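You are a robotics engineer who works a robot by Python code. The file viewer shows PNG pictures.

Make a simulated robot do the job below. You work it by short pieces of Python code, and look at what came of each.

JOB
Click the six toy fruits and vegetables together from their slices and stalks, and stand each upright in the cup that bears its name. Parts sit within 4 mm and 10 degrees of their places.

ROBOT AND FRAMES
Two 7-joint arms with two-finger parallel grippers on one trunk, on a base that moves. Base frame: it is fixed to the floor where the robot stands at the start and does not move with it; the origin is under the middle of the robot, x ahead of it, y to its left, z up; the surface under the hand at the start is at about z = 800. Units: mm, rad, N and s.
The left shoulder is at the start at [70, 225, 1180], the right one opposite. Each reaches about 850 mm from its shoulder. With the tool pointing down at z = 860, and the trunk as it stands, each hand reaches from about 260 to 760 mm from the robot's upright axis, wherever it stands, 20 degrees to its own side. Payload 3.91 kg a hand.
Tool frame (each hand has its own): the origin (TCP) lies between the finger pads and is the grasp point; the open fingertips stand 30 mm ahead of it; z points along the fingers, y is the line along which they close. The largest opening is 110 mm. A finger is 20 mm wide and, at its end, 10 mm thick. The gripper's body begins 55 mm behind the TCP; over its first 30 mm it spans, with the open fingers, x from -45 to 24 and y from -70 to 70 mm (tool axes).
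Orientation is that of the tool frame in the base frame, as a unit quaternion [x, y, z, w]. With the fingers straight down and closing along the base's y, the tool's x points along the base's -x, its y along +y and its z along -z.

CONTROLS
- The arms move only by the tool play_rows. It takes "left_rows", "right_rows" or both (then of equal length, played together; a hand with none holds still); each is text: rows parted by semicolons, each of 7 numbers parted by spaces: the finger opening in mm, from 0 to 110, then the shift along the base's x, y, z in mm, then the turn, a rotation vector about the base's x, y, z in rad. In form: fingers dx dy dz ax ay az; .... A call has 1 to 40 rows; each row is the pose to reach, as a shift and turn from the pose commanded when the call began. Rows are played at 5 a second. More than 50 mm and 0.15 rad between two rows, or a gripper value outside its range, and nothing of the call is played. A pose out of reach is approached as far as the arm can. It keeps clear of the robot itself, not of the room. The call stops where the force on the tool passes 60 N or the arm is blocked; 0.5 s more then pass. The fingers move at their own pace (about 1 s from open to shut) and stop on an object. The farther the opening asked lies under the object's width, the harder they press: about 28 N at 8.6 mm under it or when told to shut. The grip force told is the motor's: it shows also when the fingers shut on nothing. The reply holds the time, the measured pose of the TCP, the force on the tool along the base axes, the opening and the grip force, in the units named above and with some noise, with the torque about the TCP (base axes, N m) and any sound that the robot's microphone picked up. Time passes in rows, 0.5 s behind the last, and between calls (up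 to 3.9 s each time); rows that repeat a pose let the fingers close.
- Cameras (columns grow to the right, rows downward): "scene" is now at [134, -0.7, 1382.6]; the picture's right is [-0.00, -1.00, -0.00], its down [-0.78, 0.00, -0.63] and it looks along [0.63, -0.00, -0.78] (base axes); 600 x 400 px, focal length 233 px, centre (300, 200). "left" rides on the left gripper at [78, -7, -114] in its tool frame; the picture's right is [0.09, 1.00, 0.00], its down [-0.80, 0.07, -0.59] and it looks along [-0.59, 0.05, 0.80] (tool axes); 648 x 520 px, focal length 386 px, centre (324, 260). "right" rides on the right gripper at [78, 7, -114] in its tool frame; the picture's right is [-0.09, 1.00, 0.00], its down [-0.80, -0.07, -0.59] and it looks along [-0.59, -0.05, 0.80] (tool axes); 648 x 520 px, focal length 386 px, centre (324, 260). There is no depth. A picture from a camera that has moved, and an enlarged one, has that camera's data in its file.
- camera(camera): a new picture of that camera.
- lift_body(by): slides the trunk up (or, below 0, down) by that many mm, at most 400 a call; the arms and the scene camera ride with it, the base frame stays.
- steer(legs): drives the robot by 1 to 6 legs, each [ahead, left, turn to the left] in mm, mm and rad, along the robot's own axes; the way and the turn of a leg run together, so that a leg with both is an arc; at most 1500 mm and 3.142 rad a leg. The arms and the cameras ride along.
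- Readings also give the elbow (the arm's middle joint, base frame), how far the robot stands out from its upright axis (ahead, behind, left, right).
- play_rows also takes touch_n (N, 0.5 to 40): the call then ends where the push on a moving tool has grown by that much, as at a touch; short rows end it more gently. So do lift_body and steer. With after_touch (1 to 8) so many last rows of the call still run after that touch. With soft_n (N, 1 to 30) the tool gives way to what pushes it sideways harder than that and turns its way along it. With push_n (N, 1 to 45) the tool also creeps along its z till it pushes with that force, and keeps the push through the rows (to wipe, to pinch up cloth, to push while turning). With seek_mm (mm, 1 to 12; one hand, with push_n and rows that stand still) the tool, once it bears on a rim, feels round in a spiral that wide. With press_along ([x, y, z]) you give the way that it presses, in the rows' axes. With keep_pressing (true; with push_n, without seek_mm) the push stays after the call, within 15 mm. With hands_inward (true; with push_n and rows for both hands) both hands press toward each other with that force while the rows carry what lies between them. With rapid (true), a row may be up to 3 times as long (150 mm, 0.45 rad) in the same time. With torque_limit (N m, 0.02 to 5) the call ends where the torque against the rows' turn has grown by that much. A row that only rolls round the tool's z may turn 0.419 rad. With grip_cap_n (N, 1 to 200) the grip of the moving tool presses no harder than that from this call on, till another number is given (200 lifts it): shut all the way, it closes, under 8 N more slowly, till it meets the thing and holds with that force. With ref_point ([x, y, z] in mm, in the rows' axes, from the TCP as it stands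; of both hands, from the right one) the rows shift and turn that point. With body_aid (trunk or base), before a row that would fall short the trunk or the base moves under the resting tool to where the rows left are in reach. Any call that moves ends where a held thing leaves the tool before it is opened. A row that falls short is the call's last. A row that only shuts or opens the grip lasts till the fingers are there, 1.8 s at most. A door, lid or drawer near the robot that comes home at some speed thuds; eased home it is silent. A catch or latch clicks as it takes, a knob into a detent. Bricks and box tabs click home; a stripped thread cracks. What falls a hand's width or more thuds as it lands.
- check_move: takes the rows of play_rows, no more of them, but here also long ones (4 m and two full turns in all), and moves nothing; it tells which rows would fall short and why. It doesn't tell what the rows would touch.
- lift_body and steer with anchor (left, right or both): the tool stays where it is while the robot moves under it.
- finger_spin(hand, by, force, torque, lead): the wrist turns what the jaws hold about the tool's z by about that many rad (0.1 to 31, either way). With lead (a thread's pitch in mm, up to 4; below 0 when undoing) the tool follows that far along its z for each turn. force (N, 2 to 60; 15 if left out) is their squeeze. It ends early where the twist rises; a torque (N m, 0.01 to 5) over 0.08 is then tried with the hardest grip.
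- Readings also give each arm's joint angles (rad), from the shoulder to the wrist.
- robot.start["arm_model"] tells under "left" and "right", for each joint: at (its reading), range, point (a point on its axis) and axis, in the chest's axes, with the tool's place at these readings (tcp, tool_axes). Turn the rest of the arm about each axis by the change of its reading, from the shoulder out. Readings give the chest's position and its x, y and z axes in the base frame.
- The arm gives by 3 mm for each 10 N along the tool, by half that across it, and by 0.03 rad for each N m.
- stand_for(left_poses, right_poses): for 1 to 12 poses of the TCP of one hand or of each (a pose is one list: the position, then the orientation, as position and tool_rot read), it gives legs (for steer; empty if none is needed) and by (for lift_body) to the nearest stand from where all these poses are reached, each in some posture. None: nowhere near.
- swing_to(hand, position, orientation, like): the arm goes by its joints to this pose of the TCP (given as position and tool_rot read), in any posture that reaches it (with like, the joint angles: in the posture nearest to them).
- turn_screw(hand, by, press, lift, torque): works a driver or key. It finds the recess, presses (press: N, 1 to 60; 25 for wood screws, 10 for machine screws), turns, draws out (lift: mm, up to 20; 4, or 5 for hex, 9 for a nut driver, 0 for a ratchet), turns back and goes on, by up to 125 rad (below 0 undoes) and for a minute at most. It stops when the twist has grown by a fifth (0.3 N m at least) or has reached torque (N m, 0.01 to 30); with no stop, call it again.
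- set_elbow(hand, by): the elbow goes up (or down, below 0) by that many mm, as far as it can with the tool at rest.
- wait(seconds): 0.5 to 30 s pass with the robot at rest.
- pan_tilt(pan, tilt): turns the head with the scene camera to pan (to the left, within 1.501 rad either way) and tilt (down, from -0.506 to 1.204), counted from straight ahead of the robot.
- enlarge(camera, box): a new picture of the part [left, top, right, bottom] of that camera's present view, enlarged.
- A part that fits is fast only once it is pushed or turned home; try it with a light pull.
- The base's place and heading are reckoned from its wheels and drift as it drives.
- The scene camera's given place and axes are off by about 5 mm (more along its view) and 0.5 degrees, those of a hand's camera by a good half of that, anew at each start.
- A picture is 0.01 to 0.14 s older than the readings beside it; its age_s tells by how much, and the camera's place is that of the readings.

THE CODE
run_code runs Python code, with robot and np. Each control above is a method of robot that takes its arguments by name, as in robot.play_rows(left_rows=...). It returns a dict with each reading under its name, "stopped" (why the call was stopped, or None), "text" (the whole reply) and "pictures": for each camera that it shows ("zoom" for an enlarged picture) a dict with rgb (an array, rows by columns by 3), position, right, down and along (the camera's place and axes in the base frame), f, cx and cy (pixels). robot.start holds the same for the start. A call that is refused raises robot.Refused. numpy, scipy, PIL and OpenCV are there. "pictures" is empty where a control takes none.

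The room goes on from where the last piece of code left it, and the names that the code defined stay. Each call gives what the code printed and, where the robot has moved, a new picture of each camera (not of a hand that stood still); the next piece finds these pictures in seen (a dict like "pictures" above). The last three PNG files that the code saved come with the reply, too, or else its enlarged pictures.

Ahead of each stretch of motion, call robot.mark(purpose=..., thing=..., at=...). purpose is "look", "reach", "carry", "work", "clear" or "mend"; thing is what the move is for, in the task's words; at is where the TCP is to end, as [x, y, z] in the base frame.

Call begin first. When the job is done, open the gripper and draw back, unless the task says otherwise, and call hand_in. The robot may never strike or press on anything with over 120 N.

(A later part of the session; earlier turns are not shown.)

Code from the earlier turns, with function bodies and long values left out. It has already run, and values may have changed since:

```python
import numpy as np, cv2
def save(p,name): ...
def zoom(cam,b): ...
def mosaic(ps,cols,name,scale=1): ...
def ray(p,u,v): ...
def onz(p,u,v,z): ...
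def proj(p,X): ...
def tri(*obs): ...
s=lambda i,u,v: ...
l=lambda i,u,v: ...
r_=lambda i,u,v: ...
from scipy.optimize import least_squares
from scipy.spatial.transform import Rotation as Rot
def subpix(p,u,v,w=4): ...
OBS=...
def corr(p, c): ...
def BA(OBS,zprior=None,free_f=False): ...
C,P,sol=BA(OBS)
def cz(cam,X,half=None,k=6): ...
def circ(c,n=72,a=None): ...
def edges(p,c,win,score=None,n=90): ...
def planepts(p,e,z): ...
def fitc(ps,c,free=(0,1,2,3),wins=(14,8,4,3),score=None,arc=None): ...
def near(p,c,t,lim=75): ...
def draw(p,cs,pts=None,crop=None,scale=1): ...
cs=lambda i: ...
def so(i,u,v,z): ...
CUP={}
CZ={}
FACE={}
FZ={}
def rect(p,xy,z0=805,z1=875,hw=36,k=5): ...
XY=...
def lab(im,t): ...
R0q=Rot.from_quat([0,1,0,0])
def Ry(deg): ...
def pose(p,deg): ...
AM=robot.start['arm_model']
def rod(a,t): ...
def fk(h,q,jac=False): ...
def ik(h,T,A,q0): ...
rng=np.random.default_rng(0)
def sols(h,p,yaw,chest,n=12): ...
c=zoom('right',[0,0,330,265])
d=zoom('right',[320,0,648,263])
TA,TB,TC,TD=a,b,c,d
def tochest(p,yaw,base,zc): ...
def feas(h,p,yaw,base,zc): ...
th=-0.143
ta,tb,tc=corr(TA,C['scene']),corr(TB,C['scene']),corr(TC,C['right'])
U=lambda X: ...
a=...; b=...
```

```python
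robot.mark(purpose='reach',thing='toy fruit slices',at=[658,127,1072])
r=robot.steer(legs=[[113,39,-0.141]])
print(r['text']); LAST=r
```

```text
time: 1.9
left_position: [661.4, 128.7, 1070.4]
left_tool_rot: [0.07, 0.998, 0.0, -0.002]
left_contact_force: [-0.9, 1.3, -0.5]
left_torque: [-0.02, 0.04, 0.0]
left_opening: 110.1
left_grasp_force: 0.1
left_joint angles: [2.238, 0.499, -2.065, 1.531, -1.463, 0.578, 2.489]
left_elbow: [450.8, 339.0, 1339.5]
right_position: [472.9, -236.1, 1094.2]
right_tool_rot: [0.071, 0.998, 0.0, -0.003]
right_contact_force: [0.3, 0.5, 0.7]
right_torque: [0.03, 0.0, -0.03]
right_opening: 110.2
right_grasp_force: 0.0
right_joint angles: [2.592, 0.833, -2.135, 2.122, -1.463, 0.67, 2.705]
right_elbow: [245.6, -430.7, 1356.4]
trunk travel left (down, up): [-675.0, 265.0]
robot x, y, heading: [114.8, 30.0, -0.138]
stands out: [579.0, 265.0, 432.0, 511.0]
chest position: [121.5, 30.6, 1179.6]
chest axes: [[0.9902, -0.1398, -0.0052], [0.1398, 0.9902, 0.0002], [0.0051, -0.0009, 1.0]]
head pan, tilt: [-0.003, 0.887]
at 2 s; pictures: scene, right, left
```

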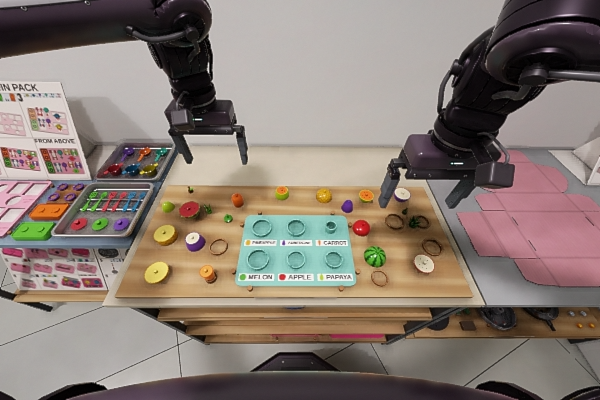

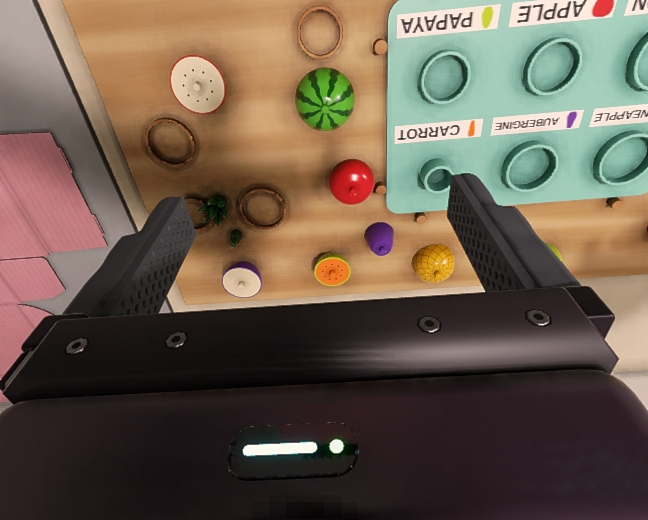

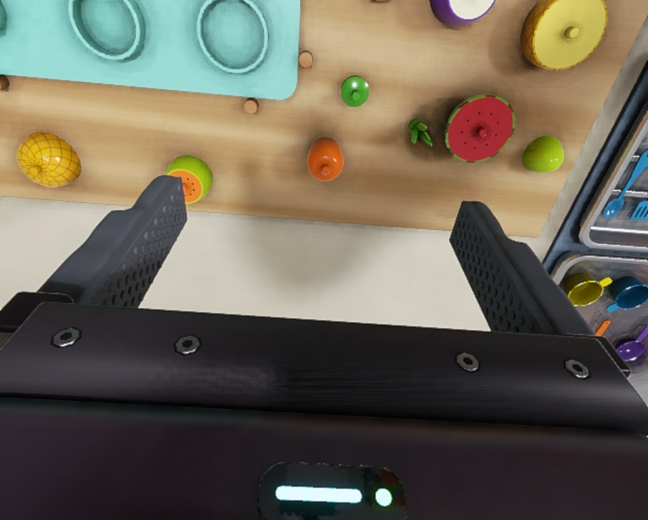

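```python
for k in range(3):
    r=robot.camera(camera='left');p=r['pictures']['left'];print(p['position'],p['along'],r.get('left_position'),r.get('left_tool_rot'))
print(r.keys())
p=corr(seen['scene'],C['scene']);ims=[]
S7=cz('scene',np.array([545,-25,818.]),k=4.5)
R7=cz('right',np.array([545,-60,818.]),k=2.2)
L7=cz('left',np.array([620,20,818.]),k=2)
LP=np.array([P[n] for n in P if n[0]=='L'])
mosaic([draw(S7,CUP.values(),LP,scale=2)],1,'a.png');mosaic([draw(R7,CUP.values(),LP),draw(L7,CUP.values(),LP)],2,'b.png')
```

```text
[ 582.6  131.2 1183. ] [ 0.5908 -0.0304 -0.8063] None None
[ 582.6  131.2 1183. ] [ 0.5908 -0.0304 -0.8063] None None
[ 582.6  131.2 1183. ] [ 0.5908 -0.0304 -0.8063] None None
dict_keys(['stopped', 'text', 'taken', 'pictures'])
at 2 s; pictures: a.png, b.png
```

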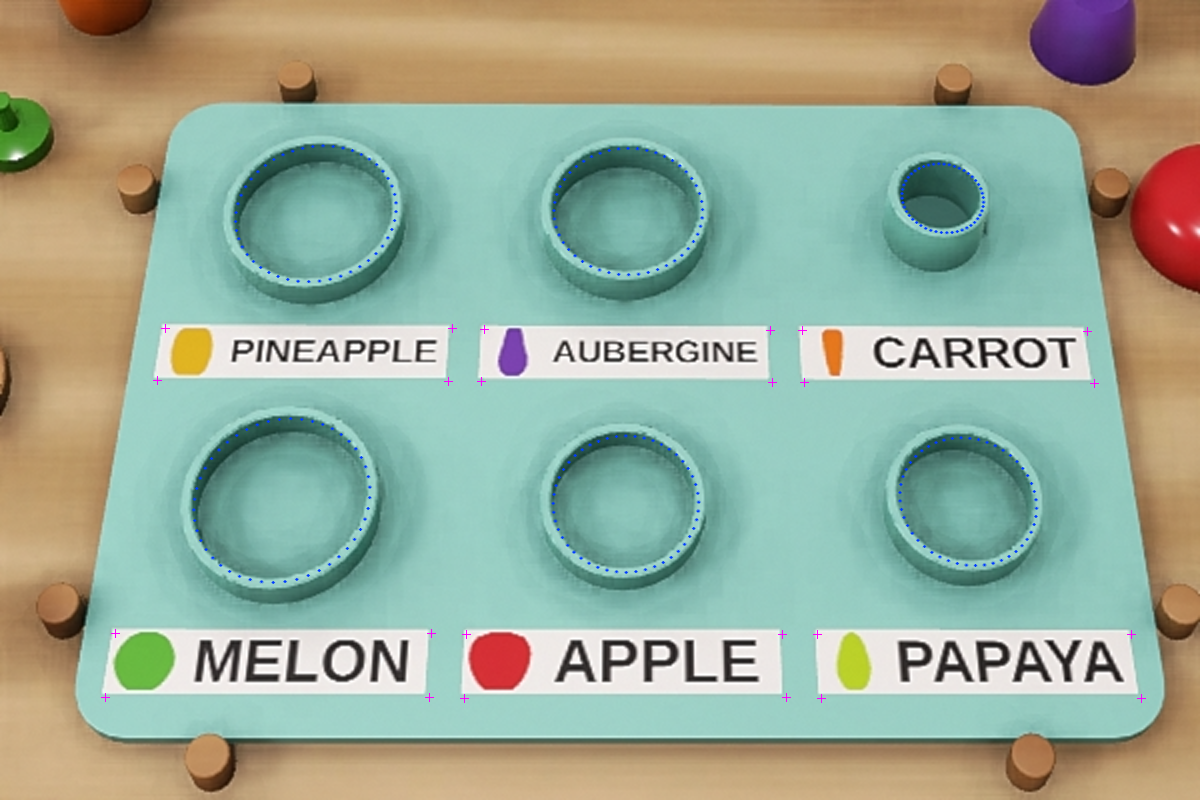

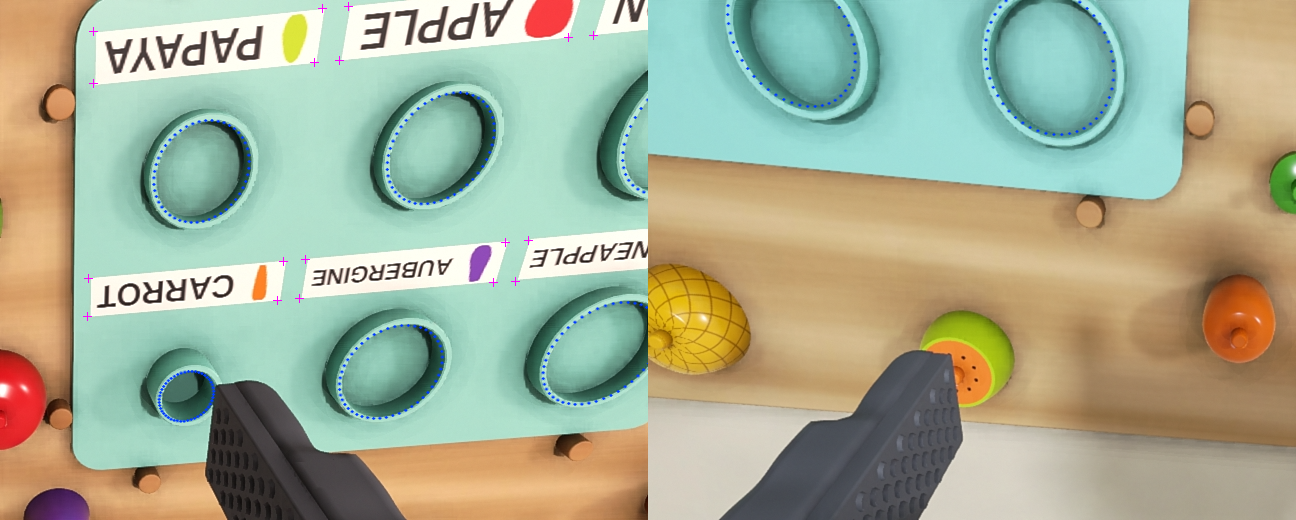

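```python
from scipy.sparse import lil_matrix
OB=[]; LM={}
def slim(p): return {k:p[k] for k in ['position','right','down','along','f','cx','cy']}
for cam,p,n,u,v,sg in OBS:
    if n[0]=='L': OB.append(dict(cam=cam,p=slim(p),st=0,n=n,uv=(u,v),sg=.5,rho=None)); LM[n]=np.r_[P[n],0]
def addc(p,n,c,st,sg=0.15):
    uv=proj(p,c[:3])[0]; dist=(c[:3]-p['position'])@p['along']
    OB.append(dict(cam=p['cam'],p=slim(p['raw']),st=st,n=n,uv=tuple(uv),sg=sg*p['f']/dist,rho=c[3]/(p['position'][2]-c[2])))
    if n not in LM: LM[n]=np.array(c,float)
SCORE={'pin':(0,0,-1),'car':(0,0,-1),'aub':(0,-1,0),'app':(0,-1,0),'mel':(-.7,.7,0),'pap':(-.7,.7,0)}
def seec(p,n,c,st,score,wins=(10,6,4,3),arc=None,minl=.7,add=True,sg=.15,free=(0,1,3)):
    c,i=fitc([p],c,free=free,wins=wins,score=score,arc=arc)
    print(' ',n,p['cam'],st,c.round(1),i['n'],i['inl'])
    if add and i['inl']>=minl: addc(p,n,c,st,sg)
    return c
for n in CUP:
    for p in CZ[n]: seec(p,'cup'+n,CUP[n],0,(.5,.5,.5),wins=(4,3))
for n in FACE:
    for p in FZ[n]: seec(p,n,FACE[n],0,SCORE[n[:3]],wins=(6,4,3))
vis=dict(cuppin=['scene','left','right'],cupaub=['scene','left','right'],cupcar=['scene','right'],cupmel=['scene'],cupapp=['scene','right'],cuppap=['scene','right'],
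 pinB=['scene'],carB=['scene'],aubM=['scene'],melB=['scene','left'],pinM=['scene','left'],appB=['scene','right'])
for n,cams in vis.items():
    for cam in cams:
        p=cz(cam,LM[n][:3],k=6 if cam=='scene' else 4); c=LM[n]+[1.2,1,0,0]
        seec(p,n,c,1,(.5,.5,.5) if n[:3]=='cup' else SCORE[n[:3]],wins=(8,5,4,3))
for n,c in dict(aubB=(672,-383,839,23.3),papB=(681,-270,840,21),papM=(737,-13,838,16.6)).items():
    ps=[cz(cam,np.array(c[:3]),k=6 if cam=='scene' else 5) for cam in ['scene','right' if n!='papM' else 'left']]
    c,i=fitc(ps,c,wins=(14,10,6,4,3),score=SCORE[n[:3]]);print(n,c.round(1),i['n'],i['inl'])
    for p in ps: seec(p,n,c,1,SCORE[n[:3]],wins=(4,3))
def addL(p,st,w=5):
    k=0
    for n in [n for n in LM if n[0]=='L']:
        u,v=proj(p,LM[n][:3])[0];H,W=p['rgb'].shape[:2]
        if not(10<u<W-10 and 10<v<H-10): continue
        g=p['rgb'][:,:,0].astype(np.float32);c=np.array([[[u-.5,v-.5]]],np.float32)
        cv2.cornerSubPix(g,c,(w,w),(-1,-1),(3,40,0.001));q=c[0,0]+.5
        if 0.01<np.hypot(q[0]-u,q[1]-v)<w: OB.append(dict(cam=p['cam'],p=slim(p['raw']),st=st,n=n,uv=tuple(q),sg=.6,rho=None));k+=1
    return k
print(addL(S7,1),addL(R7,1,6))
```

```text
cuppin scene 0 [615.5  55.5 829.6  24.9] [90] 0.87
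  cuppin left 0 [615.7  55.4 829.6  25. ] [73] 0.93
  cupaub scene 0 [601.5 -41.1 831.7  23.2] [90] 0.92
  cupaub left 0 [601.7 -41.2 831.7  23.2] [89] 0.99
  cupcar scene 0 [ 587.6 -137.6  839.7   12.6] [90] 0.91
  cupcar right 0 [ 587.7 -137.5  839.7   12.6] [90] 1.0
  cupmel scene 0 [521.   68.9 829.7  24.8] [90] 0.97
  cupmel left 0 [521.   69.1 829.7  24.9] [86] 0.92
  cupmel right 0 [521.   68.9 829.7  24.7] [88] 1.0
  cupapp scene 0 [507.1 -27.7 827.5  20.7] [90] 0.98
  cupapp left 0 [507.1 -27.7 827.5  20.7] [89] 1.0
  cuppap scene 0 [ 493.3 -124.1  829.6   19.4] [90] 0.98
  cuppap right 0 [ 493.3 -124.1  829.6   19.4] [87] 1.0
  pinB scene 0 [517.  311.6 836.9  25.4] [90] 0.73
  pinB left 0 [516.9 311.5 836.9  25.5] [90] 1.0
  carB scene 0 [492.5 185.5 859.4  13.6] [90] 1.0
  carB left 0 [492.4 185.6 859.4  13.6] [90] 1.0
  aubM scene 0 [597.4 236.2 842.8  16.9] [90] 0.98
  aubM left 0 [597.5 236.1 842.8  17. ] [90] 1.0
  melB scene 0 [699.3 260.4 840.2  27.7] [90] 0.91
  melB left 0 [699.7 260.1 840.2  28. ] [90] 1.0
  pinM scene 0 [628.3 316.9 835.9  25.5] [90] 0.86
  pinM left 0 [628.4 316.7 835.9  25.6] [61] 1.0
  appB scene 0 [ 446.  -343.8  837.6   23.5] [90] 1.0
  appB right 0 [ 446.3 -343.7  837.6   23.5] [90] 1.0
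  cuppin scene 1 [616.8  56.4 829.6  24.9] [90] 0.96
  cuppin left 1 [617.1  56.5 829.6  24.9] [77] 0.92
  cuppin right 1 [614.8  56.6 829.6  24.8] [69] 1.0
  cupaub scene 1 [602.9 -40.3 831.7  23.3] [90] 0.99
  cupaub left 1 [603.5 -40.  831.7  23.2] [63] 0.98
  cupaub right 1 [601.2 -40.  831.7  23.1] [88] 0.99
  cupcar scene 1 [ 589.2 -136.7  839.7   12.7] [90] 0.98
  cupcar right 1 [ 587.7 -136.2  839.7   12.6] [79] 0.95
  cupmel scene 1 [522.2  69.7 829.7  24.9] [90] 0.97
  cupapp scene 1 [508.5 -27.  827.5  20.8] [90] 0.97
  cupapp right 1 [507.  -26.9 827.5  20.6] [88] 1.0
  cuppap scene 1 [ 494.7 -123.5  829.6   19.5] [90] 0.97
  cuppap right 1 [ 493.5 -123.2  829.6   19.3] [86] 0.97
  pinB scene 1 [518.  312.6 836.9  25.5] [90] 1.0
  carB scene 1 [493.5 186.3 859.4  13.6] [90] 1.0
  aubM scene 1 [598.5 237.2 842.8  17. ] [90] 1.0
  melB scene 1 [700.3 261.5 840.2  27.8] [90] 0.98
  melB left 1 [699.9 261.2 840.2  28. ] [90] 1.0
  pinM scene 1 [629.2 318.  835.9  25.5] [90] 0.94
  pinM left 1 [628.4 317.5 835.9  25.6] [71] 1.0
  appB scene 1 [ 448.  -343.3  837.6   23.6] [90] 1.0
  appB right 1 [ 447.6 -342.2  837.6   23.4] [90] 1.0
aubB [ 667.1 -379.4  846.4   22.9] [90, 90] 0.62
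  aubB scene 1 [ 667.7 -379.3  846.4   23. ] [90] 0.99
  aubB right 1 [ 666.9 -379.4  846.4   22.9] [90] 1.0
papB [ 679.6 -268.7  842.2   20.4] [90, 65] 0.64
  papB scene 1 [ 679.8 -268.7  842.2   20.4] [90] 0.98
  papB right 1 [ 678.5 -268.8  842.2   20.5] [90] 1.0
papM [740.9 -13.4 836.   16.7] [90, 59] 0.79
  papM scene 1 [740.8 -13.3 836.   16.7] [90] 0.98
  papM left 1 [741.2 -13.8 836.   16.9] [59] 1.0
24 16
at 2 s; pictures: 186_zoom.png, 188_zoom.png, 190_zoom.png
```

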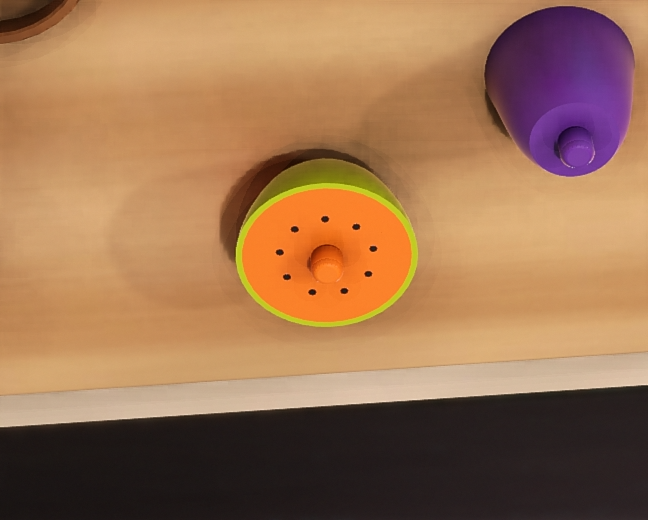

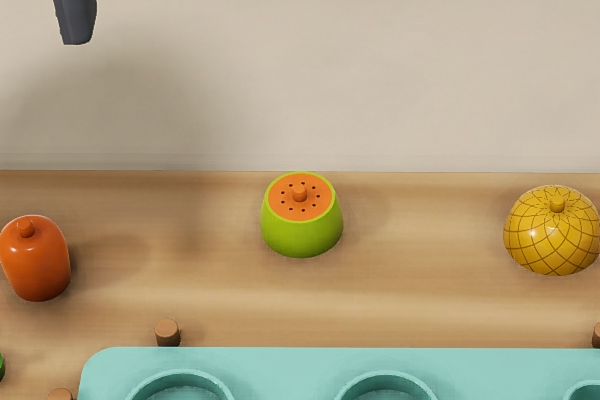

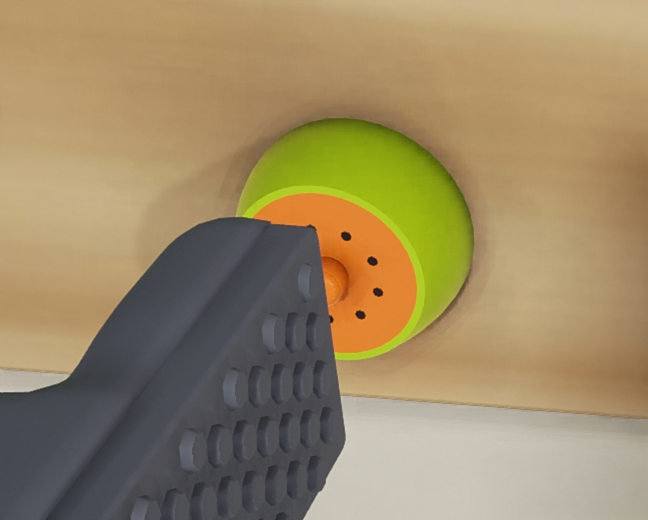

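```python
CAMS=['scene','left','right']; ST=np.zeros(3); ZM=818.0; EXTRA=[]
def solve(verbose=True,ssh=(0.0007,0.3)):
    global C,ST,ZM,SH
    names=sorted({o['n'] for o in OB}); idx={n:i for i,n in enumerate(names)}
    keys=[(o['cam'],)+tuple(np.round(o['p']['position'],1)) for o in OB]; shots=sorted(set(keys)); si=np.array([shots.index(k) for k in keys])
    ci=np.array([CAMS.index(o['cam']) for o in OB]); li=np.array([idx[o['n']] for o in OB]); s0=np.array([o['st']==0 for o in OB])
    B=np.array([np.array([o['p']['right'],o['p']['down'],o['p']['along']]).T for o in OB]);U_,_,V_=np.linalg.svd(B);B=U_@V_
    O=np.array([o['p']['position'] for o in OB]);f=np.array([o['p']['f'] for o in OB]);cc=np.array([(o['p']['cx'],o['p']['cy']) for o in OB])
    uv=np.array([o['uv'] for o in OB]);sg=np.array([o['sg'] for o in OB]);rho=np.array([o['rho'] or 0 for o in OB]);isL=np.array([n[0]=='L' for n in names])
    ns=len(shots);k=np.array([1,.55,.55])[:,None]
    def res(x):
        Cc=x[:18].reshape(3,6);st=x[18:21];zm=x[21];sh=x[22:22+6*ns].reshape(-1,6);X=x[22+6*ns:].reshape(-1,4)
        c=Cc[ci]+sh[si];B2=B@Rot.from_rotvec(c[:,:3]).as_matrix();O2=O+np.einsum('nij,nj->ni',B,c[:,3:])
        Y=X[li,:3].copy();Y[s0]=Rot.from_euler('z',st[2]).apply(Y[s0])+[st[0],st[1],0]
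        D=np.einsum('nij,ni->nj',B2,Y-O2)
        r1=(cc+f[:,None]*D[:,:2]/D[:,2:]-uv)/sg[:,None]
        r2=np.where(rho>0,(rho*(O2[:,2]-Y[:,2])-X[li,3])/.1,0)
        ex=[v for e in EXTRA for v in np.atleast_1d(e(dict(zip(CAMS,Cc)),zm,X,idx))]
        return np.r_[r1.ravel(),r2,(X[isL,2]-zm)/.05,X[isL,3],(Cc[:,:3]/(.006*k)).ravel(),(Cc[:,3:]/(4*k)).ravel(),(sh[:,:3]/ssh[0]).ravel(),(sh[:,3:]/ssh[1]).ravel(),st/[5,5,.01],ex]
    x0=np.r_[np.concatenate([C[c][:6] for c in CAMS]),ST,ZM,np.zeros(6*ns),np.concatenate([LM[n] for n in names])]
    sol=least_squares(res,x0,x_scale='jac',loss='soft_l1',f_scale=2,max_nfev=25);x=sol.x
    C={c:x[6*i:6*i+6] for i,c in enumerate(CAMS)};ST=x[18:21];ZM=x[21];SH=dict(zip(shots,x[22:22+6*ns].reshape(-1,6)))
    for n,v in zip(names,x[22+6*ns:].reshape(-1,4)): LM[n]=v
    sd=np.sqrt(np.diag(np.linalg.pinv(sol.jac.T@sol.jac)))
    if verbose:
        print('cost',round(sol.cost,1),len(sol.fun),'zm',ZM.round(2),'+-',sd[21].round(2),'st',ST.round(4))
        for i,c in enumerate(CAMS): print(c,np.degrees(C[c][:3]).round(2),C[c][3:].round(2),'sd',np.degrees(sd[6*i:6*i+3]).round(2),sd[6*i+3:6*i+6].round(1))
    return sol
sol=solve()
for n in LM:
    if n[0]!='L': print(n,LM[n].round(1))
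for k,v in SH.items(): print(k,np.degrees(v[:3]).round(2),v[3:].round(2))
# fingertips in hand cameras
ims=[]
for h in ['left','right']:
    T=np.array(LAST[h+'_position']);A=Rot.from_quat(LAST[h+'_tool_rot'])
    for sy in (-1,1):
        pts=T+A.apply([[x,sy*55,z] for x in (-10,-5,0,5,10) for z in (30,20,10,0)])
        p=cz(h,T+A.apply([0,sy*55,20]),k=5); ims.append(draw(p,[],pts))
mosaic(ims,2,'a.png')
```

```text
cost 62.6 552 zm 817.68 +- 3.71 st [-1.0417 -0.0903 -0.0017]
scene [ 0.09  0.61 -0.37] [ 3.92 -4.09 -2.57] sd [0.08 0.11 0.11] [1.8 1.7 2.6]
left [ 0.15 -0.09 -0.09] [-0.55 -1.2   3.88] sd [0.11 0.1  0.12] [2.  1.7 2.2]
right [0.08 0.21 0.1 ] [ 1.46 -0.07 -2.65] sd [0.09 0.1  0.11] [2.1 1.6 2. ]
cuppin [615.7  56.2 828.7  24.9]
cupaub [602.1 -40.5 830.6  23.2]
cupcar [ 588.5 -137.   838.5   12.7]
cupmel [521.2  69.5 828.7  24.9]
cupapp [507.5 -27.2 826.7  20.7]
cuppap [ 493.9 -123.7  828.6   19.4]
pinB [516.4 311.6 836.4  25.4]
carB [492.4 186.  858.4  13.6]
aubM [596.9 236.5 842.3  16.9]
melB [697.9 260.4 840.4  27.8]
pinM [626.7 316.5 836.4  25.5]
appB [ 447.5 -344.2  836.    23.6]
aubB [ 671.5 -383.8  840.2   23.3]
papB [ 681.8 -270.7  837.9   20.7]
papM [739.2 -13.4 835.8  16.8]
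('left', np.float64(445.7), np.float64(165.3), np.float64(1184.7)) [-0.02 -0.01 -0.02] [-0.02  0.09  0.22]
('left', np.float64(582.6), np.float64(131.2), np.float64(1183.0)) [0.02 0.   0.01] [ 0.01 -0.11 -0.16]
('right', np.float64(311.4), np.float64(-207.3), np.float64(1209.8)) [ 0.03  0.03 -0.02] [ 0.06 -0.37  0.03]
('right', np.float64(397.1), np.float64(-218.6), np.float64(1208.1)) [-0.03 -0.02  0.03] [-0.03  0.37 -0.08]
('scene', np.float64(134.0), np.float64(-0.7), np.float64(1382.6)) [-0.    0.01  0.02] [ 0.07 -0.1  -0.06]
('scene', np.float64(250.3), np.float64(10.8), np.float64(1382.4)) [ 0.    0.   -0.03] [-0.05  0.08  0.05]
at 2 s; pictures: a.png
```

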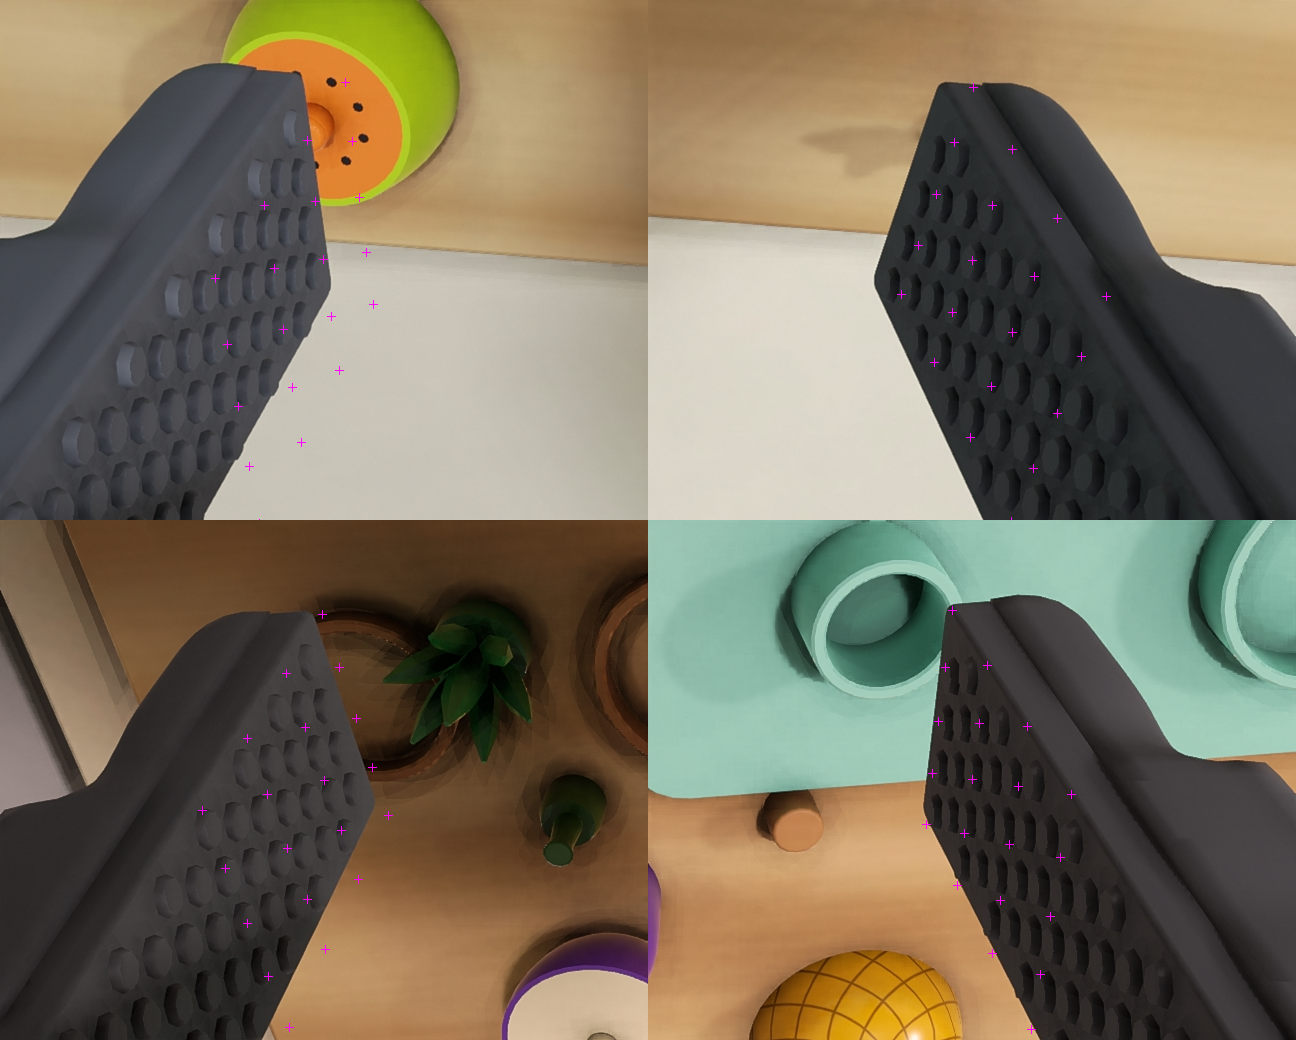

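```python
tipuv={('left',-1):[(302,72),(332,288)],('left',1):[(292,82),(225,282)],('right',-1):[(313,92),(376,283)],('right',1):[(299,84),(274,296)]}
TIP=[]
for h in ['left','right']:
    T=np.array(LAST[h+'_position']);A=Rot.from_quat(LAST[h+'_tool_rot'])
    for sy in (-1,1):
        p=cz(h,T+A.apply([0,sy*55,20]),k=5)
        q=slim(p['raw'])
        # same picture with the nominal mount, in tool axes
        sgn=-1 if h=='left' else 1
        print(h,A.inv().apply(q['position']-T).round(2),A.inv().apply(q['along']).round(4),A.inv().apply(q['right']).round(4))
        TIP.append((h,sy,q,tipuv[h,sy]))
print(LAST['left_position'],LAST['left_tool_rot'],LAST['right_position'],LAST['right_tool_rot'])
for h in ['left','right']:
    st=robot.start;T=np.array(st[h+'_position']);A=Rot.from_quat(st[h+'_tool_rot']);q=st['pictures'][h]
    print(h,A.inv().apply(q['position']-T).round(2),A.inv().apply(q['along']).round(4),A.inv().apply(q['right']).round(4))
```

```text
left [  78.83   -8.56 -112.28] [-0.5925  0.0526  0.8039] [ 8.810e-02  9.961e-01 -2.000e-04]
left [  78.83   -8.56 -112.28] [-0.5925  0.0526  0.8039] [ 8.810e-02  9.961e-01 -2.000e-04]
right [  78.19    6.54 -113.44] [-0.5934 -0.05    0.8035] [-8.510e-02  9.964e-01 -7.000e-04]
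right [  78.19    6.54 -113.44] [-0.5934 -0.05    0.8035] [-8.510e-02  9.964e-01 -7.000e-04]
[661.4, 128.7, 1070.4] [0.07, 0.998, 0.0, -0.002] [472.9, -236.1, 1094.2] [0.071, 0.998, 0.0, -0.003]
left [  77.58   -8.2  -112.36] [-0.589   0.0516  0.8065] [0.0872 0.9962 0.    ]
right [  77.33    6.9  -114.25] [-0.5923 -0.0539  0.8039] [-8.96e-02  9.96e-01  9.00e-04]
at 2 s; pictures: 202_zoom.png, 204_zoom.png, 206_zoom.png
```

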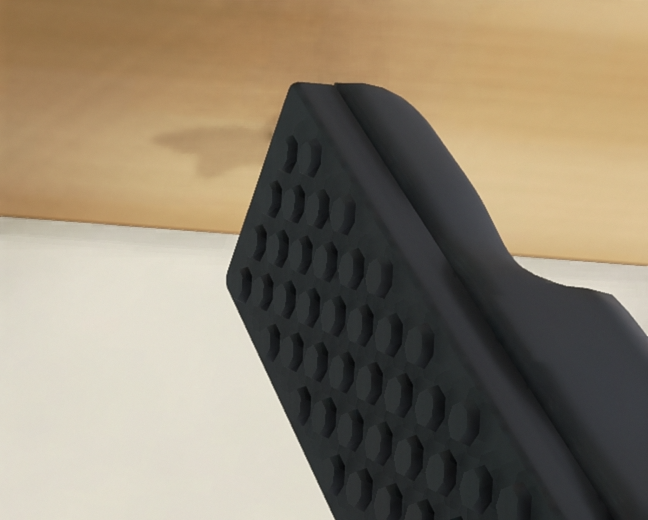

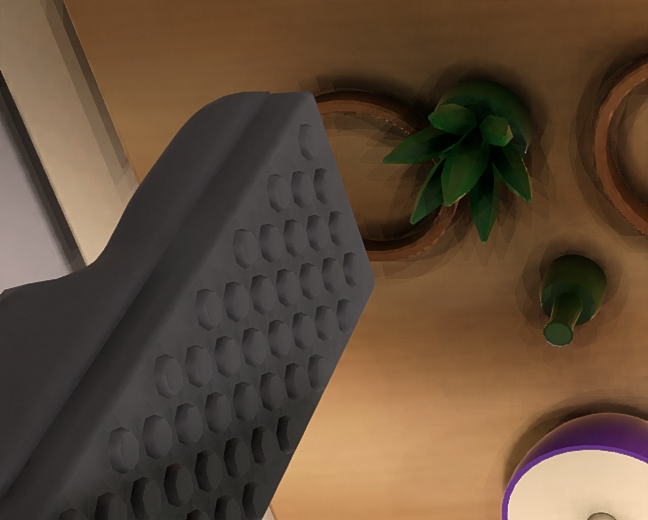

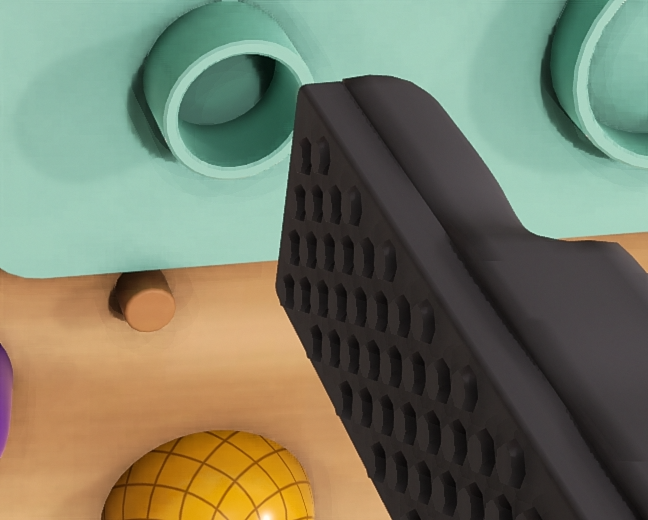

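```python
def mount(h):
    sg=1 if h=='left' else -1; a=np.radians(5)*sg; pt=np.radians(36.4)
    right=np.array([np.sin(a),np.cos(a),0]); fw=np.array([-np.cos(a),np.sin(a),0]); along=fw*np.sin(pt)+np.array([0,0,np.cos(pt)])
    return np.array([78,-7*sg,-114.]),np.array([right,np.cross(along,right),along]).T
def tcp_of(h,p):
    m,Bm=mount(h);B=np.array([p['right'],p['down'],p['along']],float).T;A=Rot.from_matrix(B@Bm.T)
    return np.array(p['position'])-A.apply(m),A
def tcp(h): return tcp_of(h,robot.camera(camera=h)['pictures'][h])
def intool(h,p):
    m,Bm=mount(h);q=dict(p);q['position']=m;q['right'],q['down'],q['along']=Bm.T;return q
def tipres(Cc,zm,X,idx):
    r=[]
    for h,sy,q,uv in TIP:
        p=corr(intool(h,q),Cc[h]); r+=list(((proj(p,[[10,sy*55.05,30],[-10,sy*55.05,30]])-np.array(uv))/5.).ravel())
    return r
EXTRA=[tipres]
sol=solve(); print(np.round(tipres(C,0,0,0),1)*5)
for n in LM:
    if n[0]!='L': print(n,LM[n].round(1))
for k,v in SH.items(): print(k[0],np.degrees(v[:3]).round(2),v[3:].round(2))
for h in ['left','right']:
    T,A=tcp(h);print(T.round(1),A.as_quat().round(4));T,A=tcp_of(h,robot.start['pictures'][h]);print(T.round(1),A.as_quat().round(4))
```

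```text
cost 67.6 568 zm 815.58 +- 0.77 st [-0.8226  0.1254 -0.0016]
scene [ 0.09  0.57 -0.49] [ 3.14 -3.67 -2.02] sd [0.08 0.09 0.07] [0.9 0.8 0.6]
left [ 0.14 -0.04 -0.21] [ 0.97 -1.84  5.28] sd [0.1  0.08 0.07] [0.3 0.4 0.5]
right [ 0.11  0.26 -0.02] [ 1.84  0.39 -1.38] sd [0.09 0.07 0.07] [0.3 0.4 0.5]
[ 2.  -4.   3.   4.  -0.5 -6.  -3.5  2.5 -2.5 -4.5  1.5  6.5  1.  -0.5
  0.5  3. ]
cuppin [616.4  57.4 826.6  25. ]
cupaub [603.1 -39.5 828.5  23.3]
cupcar [ 589.6 -136.4  836.5   12.7]
cupmel [521.7  70.5 826.7  24.9]
cupapp [508.2 -26.4 824.6  20.8]
cuppap [ 494.8 -123.3  826.6   19.5]
pinB [516.3 313.1 834.3  25.5]
carB [492.5 187.2 856.4  13.6]
aubM [597.2 238.1 840.2  17. ]
melB [698.3 262.2 838.3  27.9]
pinM [626.9 318.2 834.2  25.5]
appB [ 448.8 -344.4  834.    23.6]
aubB [ 673.2 -383.4  838.5   23.4]
papB [ 683.4 -270.2  836.    20.7]
papM [740.4 -12.2 833.7  16.8]
left [-0.02 -0.01 -0.02] [-0.03  0.16  0.19]
left [0.02 0.   0.01] [ 0.   -0.04 -0.21]
right [ 0.04  0.03 -0.03] [ 0.05 -0.47  0.04]
right [-0.02 -0.02  0.02] [-0.02  0.26 -0.02]
scene [-0.    0.01  0.02] [ 0.07 -0.11 -0.06]
scene [ 0.    0.   -0.03] [-0.05  0.09  0.05]
[ 660.6  127.4 1068.8] [ 6.950e-02  9.976e-01  1.000e-04 -1.100e-03]
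[ 523.6  172.3 1070.6] [-0.e+00  1.e+00 -1.e-04 -3.e-04]
[ 473.  -236.3 1093.8] [ 6.990e-02  9.976e-01  2.000e-04 -1.700e-03]
[ 389.3 -214.6 1095.8] [ 1.2e-03  1.0e+00 -5.0e-04 -2.0e-04]
at 2 s; pictures: none, as the robot has not moved
```

```python
OPEN={'left':110.,'right':110.}; LOG=[]
NAME=dict(pin='pineapple',aub='aubergine',car='carrot',mel='melon',app='apple',pap='papaya');KIND=dict(B='bottom slice',M='middle slice',T='top slice',S='stalk')
def nm(n): return NAME[n[:3]]+' '+KIND[n[3]]
def curve(pts,rad=60):
    pts=[np.array(p,float) for p in pts];out=[pts[0]]
    for i in range(1,len(pts)-1):
        a,b,c=pts[i-1:i+2];la,lc=np.linalg.norm(a-b),np.linalg.norm(c-b)
        ra=min(rad,la*(.5 if i>1 else .8));rc_=min(rad,lc*(.5 if i<len(pts)-2 else .8))
        p0=b+(a-b)/max(la,1e-6)*ra;p2=b+(c-b)/max(lc,1e-6)*rc_
        out+=[(1-t)**2*p0+2*t*(1-t)*b+t*t*p2 for t in np.linspace(0,1,20)]
    out.append(pts[-1]);out=np.array(out);s_=np.r_[0,np.cumsum(np.linalg.norm(np.diff(out,axis=0),axis=1)+1e-9)]
    return out,s_
def ease(n,a=.3):
    t=np.linspace(0,1,401);v=np.minimum(1,np.minimum(t,1-t)/a);s_=np.cumsum(v);s_/=s_[-1]
    return np.interp(np.arange(1,n+1)/n,t,s_)
def plan(h,via,yaw=None,op=None,vmax=42,turn=(.12,.92),opn=(.2,.8),rad=60,op0=None,A1=None):
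    T,A=tcp(h);out,s_=curve([T]+list(via),rad);Ls=s_[-1]
    if A1 is None: A1=A if yaw is None else Ry(yaw)
    w=(A1*A.inv()).as_rotvec();op0=OPEN[h] if op0 is None else op0;op=op0 if op is None else op
    for n in range(2,60):
        e=ease(n);X=np.stack([np.interp(e*Ls,s_,out[:,k]) for k in range(3)],1)-T
        f=np.clip((e-turn[0])/(turn[1]-turn[0]),0,1);g=np.clip((e-opn[0])/(opn[1]-opn[0]),0,1)
        if np.linalg.norm(np.diff(np.r_[[[0,0,0]],X],axis=0),axis=1).max()<=vmax and np.diff(np.r_[0,f]).max()*np.linalg.norm(w)<=.14: break
    return np.c_[op0+(op-op0)*g,X,np.outer(f,w)]
def txt(rows): return '; '.join(' '.join(f'{v:.2f}' if k<4 else f'{v:.4f}' for k,v in enumerate(r)) for r in rows)
def chk(h,rows):
    t=robot.check_move(**{h+'_rows':txt(rows)})['text'];return t
def play(h,rows,check=True,**kw):
    global LAST
    rows=np.array(rows,float)
    if check:
        t=chk(h,rows)
        if 'short' in t: raise RuntimeError(t)
    r=robot.play_rows(**{h+'_rows':txt(rows)},**kw);LAST=r;OPEN[h]=float(rows[-1,0]);rep(h,r);return r
def rep(h,r):
    T,A=tcp(h);LOG.append((h,T,A,np.array(r[h+'_position']),Rot.from_quat(r[h+'_tool_rot'])))
    e=(A*R0q.inv()).as_euler('zyx',degrees=True)
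    extra=[ln for ln in r['text'].split('\n') if not ln.startswith(('left_','right_','time','trunk','robot x','stands','chest','head'))]
    print(f"t={r['time']} {h} T={T.round(1)} rd-T={(np.array(r[h+'_position'])-T).round(1)} yaw,tilt={e.round(1)} F={r[h+'_contact_force']} tq={r[h+'_torque']} op={r[h+'_opening']} g={r[h+'_grasp_force']} stop={r['stopped']}",extra)
ZB=811.8
h='left';n='pinB';c=LM[n];tgt=np.r_[c[:2],c[2]+30+35]
rows=plan(h,[tgt+[0,0,60],tgt],yaw=-45,op=72);print(len(rows),chk(h,rows))
robot.mark(purpose='reach',thing=nm(n),at=[float(c[0]),float(c[1]),float(c[2]+22)])
r=play(h,rows);print(tgt,r['left_joint angles'])
```

```text
11 every row is in reach
t=5.2 left T=[513.7 313.4 902.8] rd-T=[1.8 0.3 0.7] yaw,tilt=[-44.9  -0.   -0.1] F=[0.4, 0.3, 0.7] tq=[0.07, 0.01, 0.03] op=71.7 g=0.1 stop=None ["left joints allow a turn about the tool's z of: [4.712, -1.222]"]
[516.30274314 313.10094679 899.27390136] [2.258, 1.374, -2.368, 2.199, -1.398, 0.03, 1.702]
at 5 s; pictures: scene, left
```

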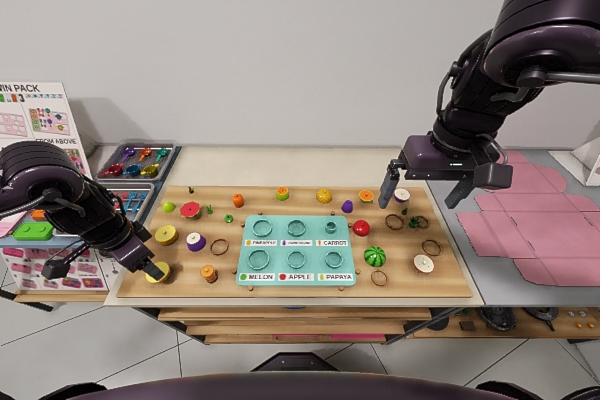

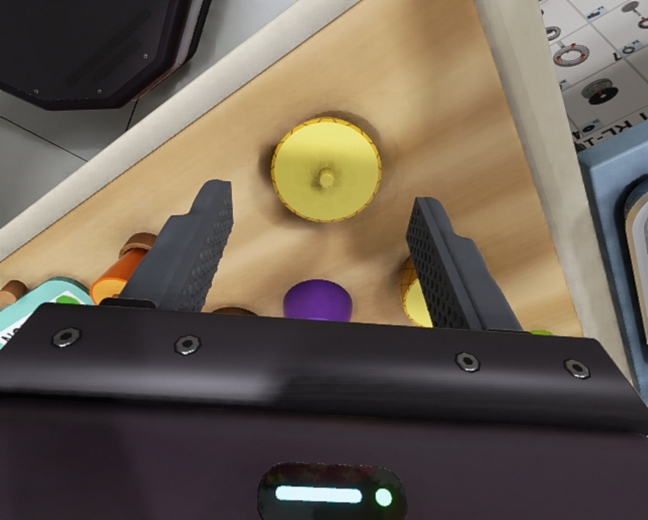

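```python
p=cz('left',LM['pinB'][:3],k=3)
c=seec(p,'pinB',LM['pinB'],1,SCORE['pin'],wins=(16,10,6,4,3))
print(LM['pinB'].round(1))
sol=solve();print(LM['pinB'].round(1))
for k,v in SH.items(): print(k[0],np.degrees(v[:3]).round(2),v[3:].round(2))
mosaic([draw(p,[c])],1,'a.png')
```

```text
pinB left 1 [516.  313.5 834.3  25.4] [90] 1.0
[516.3 313.1 834.3  25.5]
cost 67.8 577 zm 815.38 +- 0.59 st [-0.7323  0.1412 -0.0017]
scene [ 0.09  0.56 -0.5 ] [ 3.2  -3.59 -2.15] sd [0.08 0.08 0.06] [0.9 0.8 0.6]
left [ 0.15 -0.03 -0.21] [ 0.96 -1.8   5.3 ] sd [0.1  0.08 0.06] [0.3 0.4 0.5]
right [ 0.12  0.26 -0.03] [ 1.82  0.39 -1.38] sd [0.09 0.07 0.06] [0.3 0.4 0.5]
[516.2 313.3 834.   25.5]
left [-0.02 -0.   -0.02] [-0.    0.15  0.2 ]
left [-0.  0.  0.] [ 0.01  0.07 -0.01]
left [0.02 0.   0.01] [ 0.03 -0.07 -0.2 ]
right [ 0.04  0.03 -0.02] [ 0.03 -0.48  0.04]
right [-0.02 -0.02  0.02] [-0.04  0.24 -0.02]
scene [0.   0.01 0.03] [ 0.07 -0.11 -0.06]
scene [ 0.   -0.   -0.03] [-0.05  0.09  0.04]
at 5 s; pictures: a.png
```

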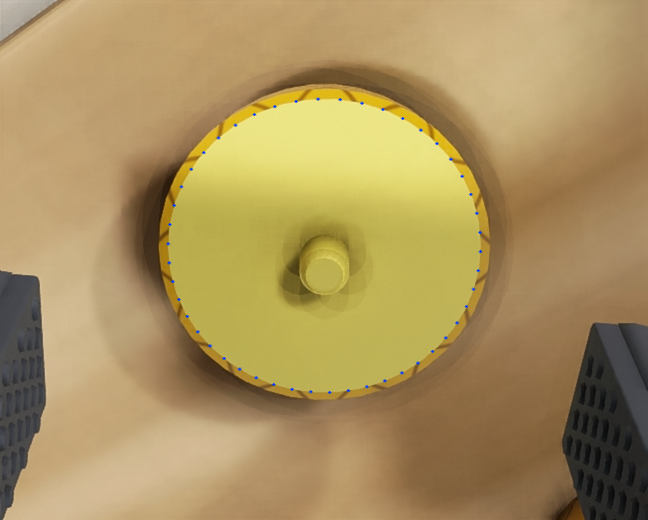

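```python
YAW={'left':-45.,'right':30.}
def grasp(h,n,xy,ztip,close,yaw=None,**kw):
    if yaw is not None: YAW[h]=yaw
    tgt=np.r_[xy,ztip+30];T,A=tcp(h)
    rows=plan(h,[np.r_[xy,T[2]-(T[2]-tgt[2])*.45],tgt],yaw=YAW[h],vmax=18,rad=10,turn=(0,.5))
    last=rows[-1].copy();last[0]=close
    robot.mark(purpose='reach',thing=nm(n),at=[float(v) for v in tgt])
    r=play(h,np.r_[rows,[last]],**kw);print('  target',tgt.round(1));return r
r=grasp('left','pinB',LM['pinB'][:2],826,47)
T,A=tcp('left');p=cz('left',LM['pinB'][:3],k=2.5)
c=seec(p,'pinB',LM['pinB'],1,SCORE['pin'],wins=(16,10,6,4,3),add=False);print(A.inv().apply(c[:3]-T).round(2))
mosaic([draw(p,[c])],1,'a.png')
```

```text
t=7.3 left T=[516.2 313.2 855.6] rd-T=[1.7 2.  1.1] yaw,tilt=[-45.    0.2  -0.2] F=[0.6, 0.5, 0.3] tq=[-0.02, 0.0, -0.03] op=52.1 g=17.3 stop=None ["left joints allow a turn about the tool's z of: [4.712, -1.222]"]
  target [516.2 313.3 856. ]
  pinB left 1 [516.2 313.1 834.   25.4] [84] 1.0
[-0.12  0.03 21.64]
at 7 s; pictures: scene, left, a.png
```

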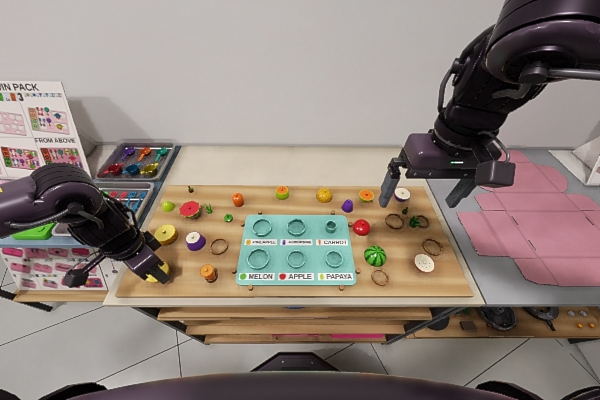

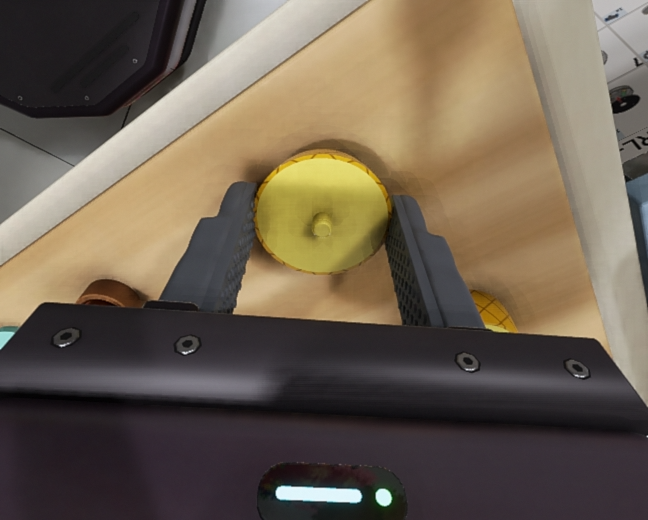

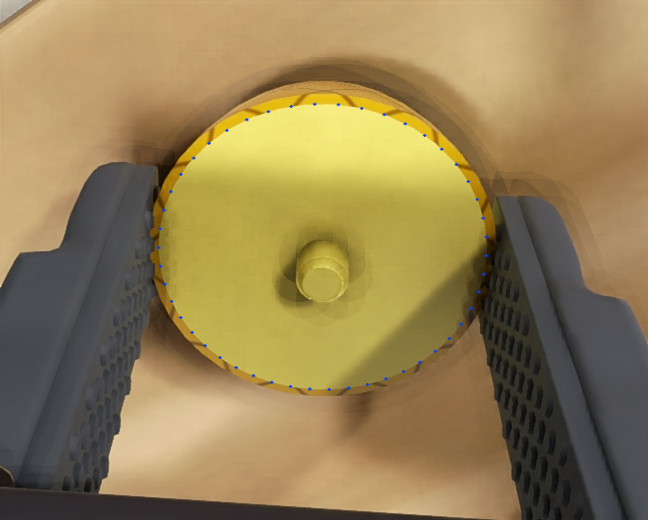

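```python
HELD={}
def hold(h,c):
    T,A=tcp(h);HELD[h]=A.inv().apply(np.array(c[:3])-T);return HELD[h]
def carry(h,n,xy,zend,hover,zfly,yaw=None,via=None):
    if yaw is not None: YAW[h]=yaw
    T,A=tcp(h);xy=np.array(xy)-Ry(YAW[h]).apply(HELD[h])[:2]
    pts=[np.r_[T[:2],zfly]]+(via or [])+[np.r_[xy,zfly],np.r_[xy,zend+hover]]
    rows=plan(h,pts,yaw=YAW[h],rad=45,turn=(.15,.85))
    robot.mark(purpose='carry',thing=nm(n),at=[float(xy[0]),float(xy[1]),float(zend)])
    r=play(h,rows);print('  target',pts[-1].round(1),len(rows));return r
hold('left',c)
r=carry('left','pinB',LM['cuppin'][:2],859.2,24,935)
def heldface(h,n,rad=None,k=2.5,wins=(16,10,6,4,3)):
    T,A=tcp(h);X=T+A.apply(HELD[h]);p=cz(h,X,k=k)
    c=seec(p,n,np.r_[X,LM[n][3]],1,SCORE[n[:3]],wins=wins,add=False);o=A.inv().apply(c[:3]-T);print('  in hand',o.round(2),'was',HELD[h].round(2))
    return p,c,o
p,c,o=heldface('left','pinB')
mosaic([draw(p,[c,LM['cuppin']])],1,'a.png')
```

```text
t=10.8 left T=[617.2  54.5 882.4] rd-T=[ 0.7  1.2 -0.1] yaw,tilt=[-44.8  -0.1   0.2] F=[-0.6, 0.2, -0.1] tq=[-0.03, 0.02, 0.03] op=52.1 g=16.7 stop=None ["left joints allow a turn about the tool's z of: [5.411, -0.873]"]
  target [616.3  57.5 883.2] 13
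  pinB left 1 [617.3  54.5 860.8  25.4] [87] 0.99
  in hand [-0.1   0.06 21.64] was [-0.12  0.03 21.64]
at 11 s; pictures: scene, left, a.png
```

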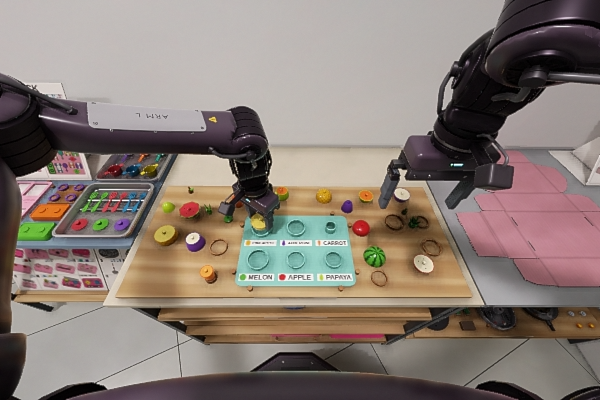

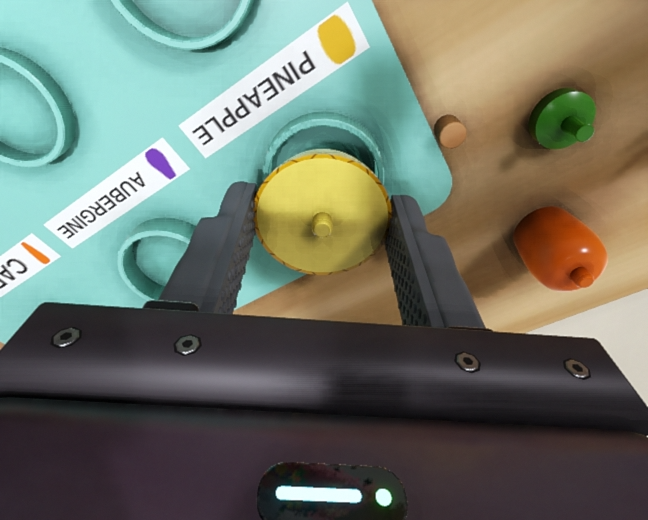

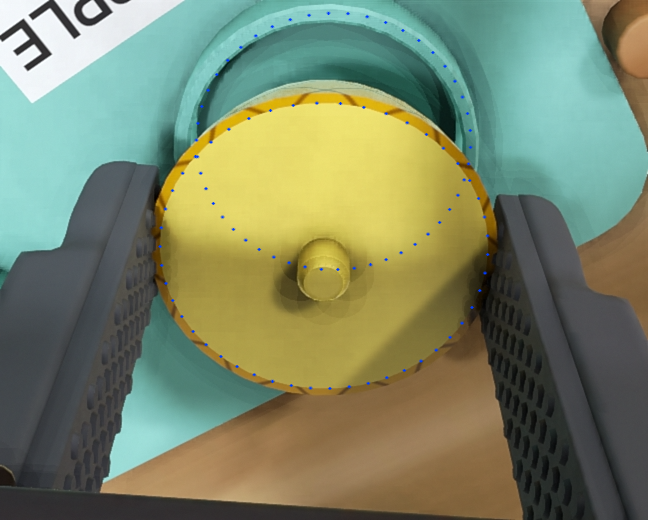

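```python
def cornerobs(h,w=5,k=2):
    out=[];full=corr(robot.camera(camera=h)['pictures'][h],C[h])
    for n in [n for n in LM if n[0]=='L']:
        u,v=proj(full,LM[n][:3])[0]
        if not(8<u<640 and 8<v<300): continue
        p=cz(h,LM[n][:3],k=k);u,v=proj(p,LM[n][:3])[0]
        g=p['rgb'][:,:,0].astype(np.float32);c=np.array([[[u-.5,v-.5]]],np.float32)
        for ww in (16,6): cv2.cornerSubPix(g,c,(ww,ww),(-1,-1),(3,40,0.001))
        q=c[0,0]+.5;X=onz(p,*q,LM[n][2]);out.append((n,p,q,X-LM[n][:3]))
    return out
co=cornerobs('left')
for n,p,q,d in co: print(n,d.round(2))
p=cz('left',LM['cuppin'][:3],k=2.5)
cc=seec(p,'cuppin',LM['cuppin'],1,(.5,.5,.5),wins=(14,8,4,3),arc=near,add=False,free=(0,1));print(cc-LM['cuppin'])
print(tcp('left')[0])
mosaic([draw(p,[cc])],1,'a.png')
```

```text
LpinFL [ 0.27 -1.97  0.  ]
LpinFR [ 0.39 -1.92  0.  ]
LpinNR [ 0.31 -1.97  0.  ]
LaubFL [ 0.48 -1.94  0.  ]
LaubFR [ 0.86 -1.88  0.  ]
LaubNR [ 0.64 -1.95  0.  ]
LaubNL [ 0.36 -2.13  0.  ]
LcarFL [ 0.85 -1.94  0.  ]
LcarNL [ 0.67 -2.06  0.  ]
  cuppin left 1 [616.7  55.8 826.4  25. ] [36] 0.83
[ 0.30096658 -1.63751832  0.          0.        ]
[617.20093075  54.50987232 882.43151716]
at 11 s; pictures: a.png
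```

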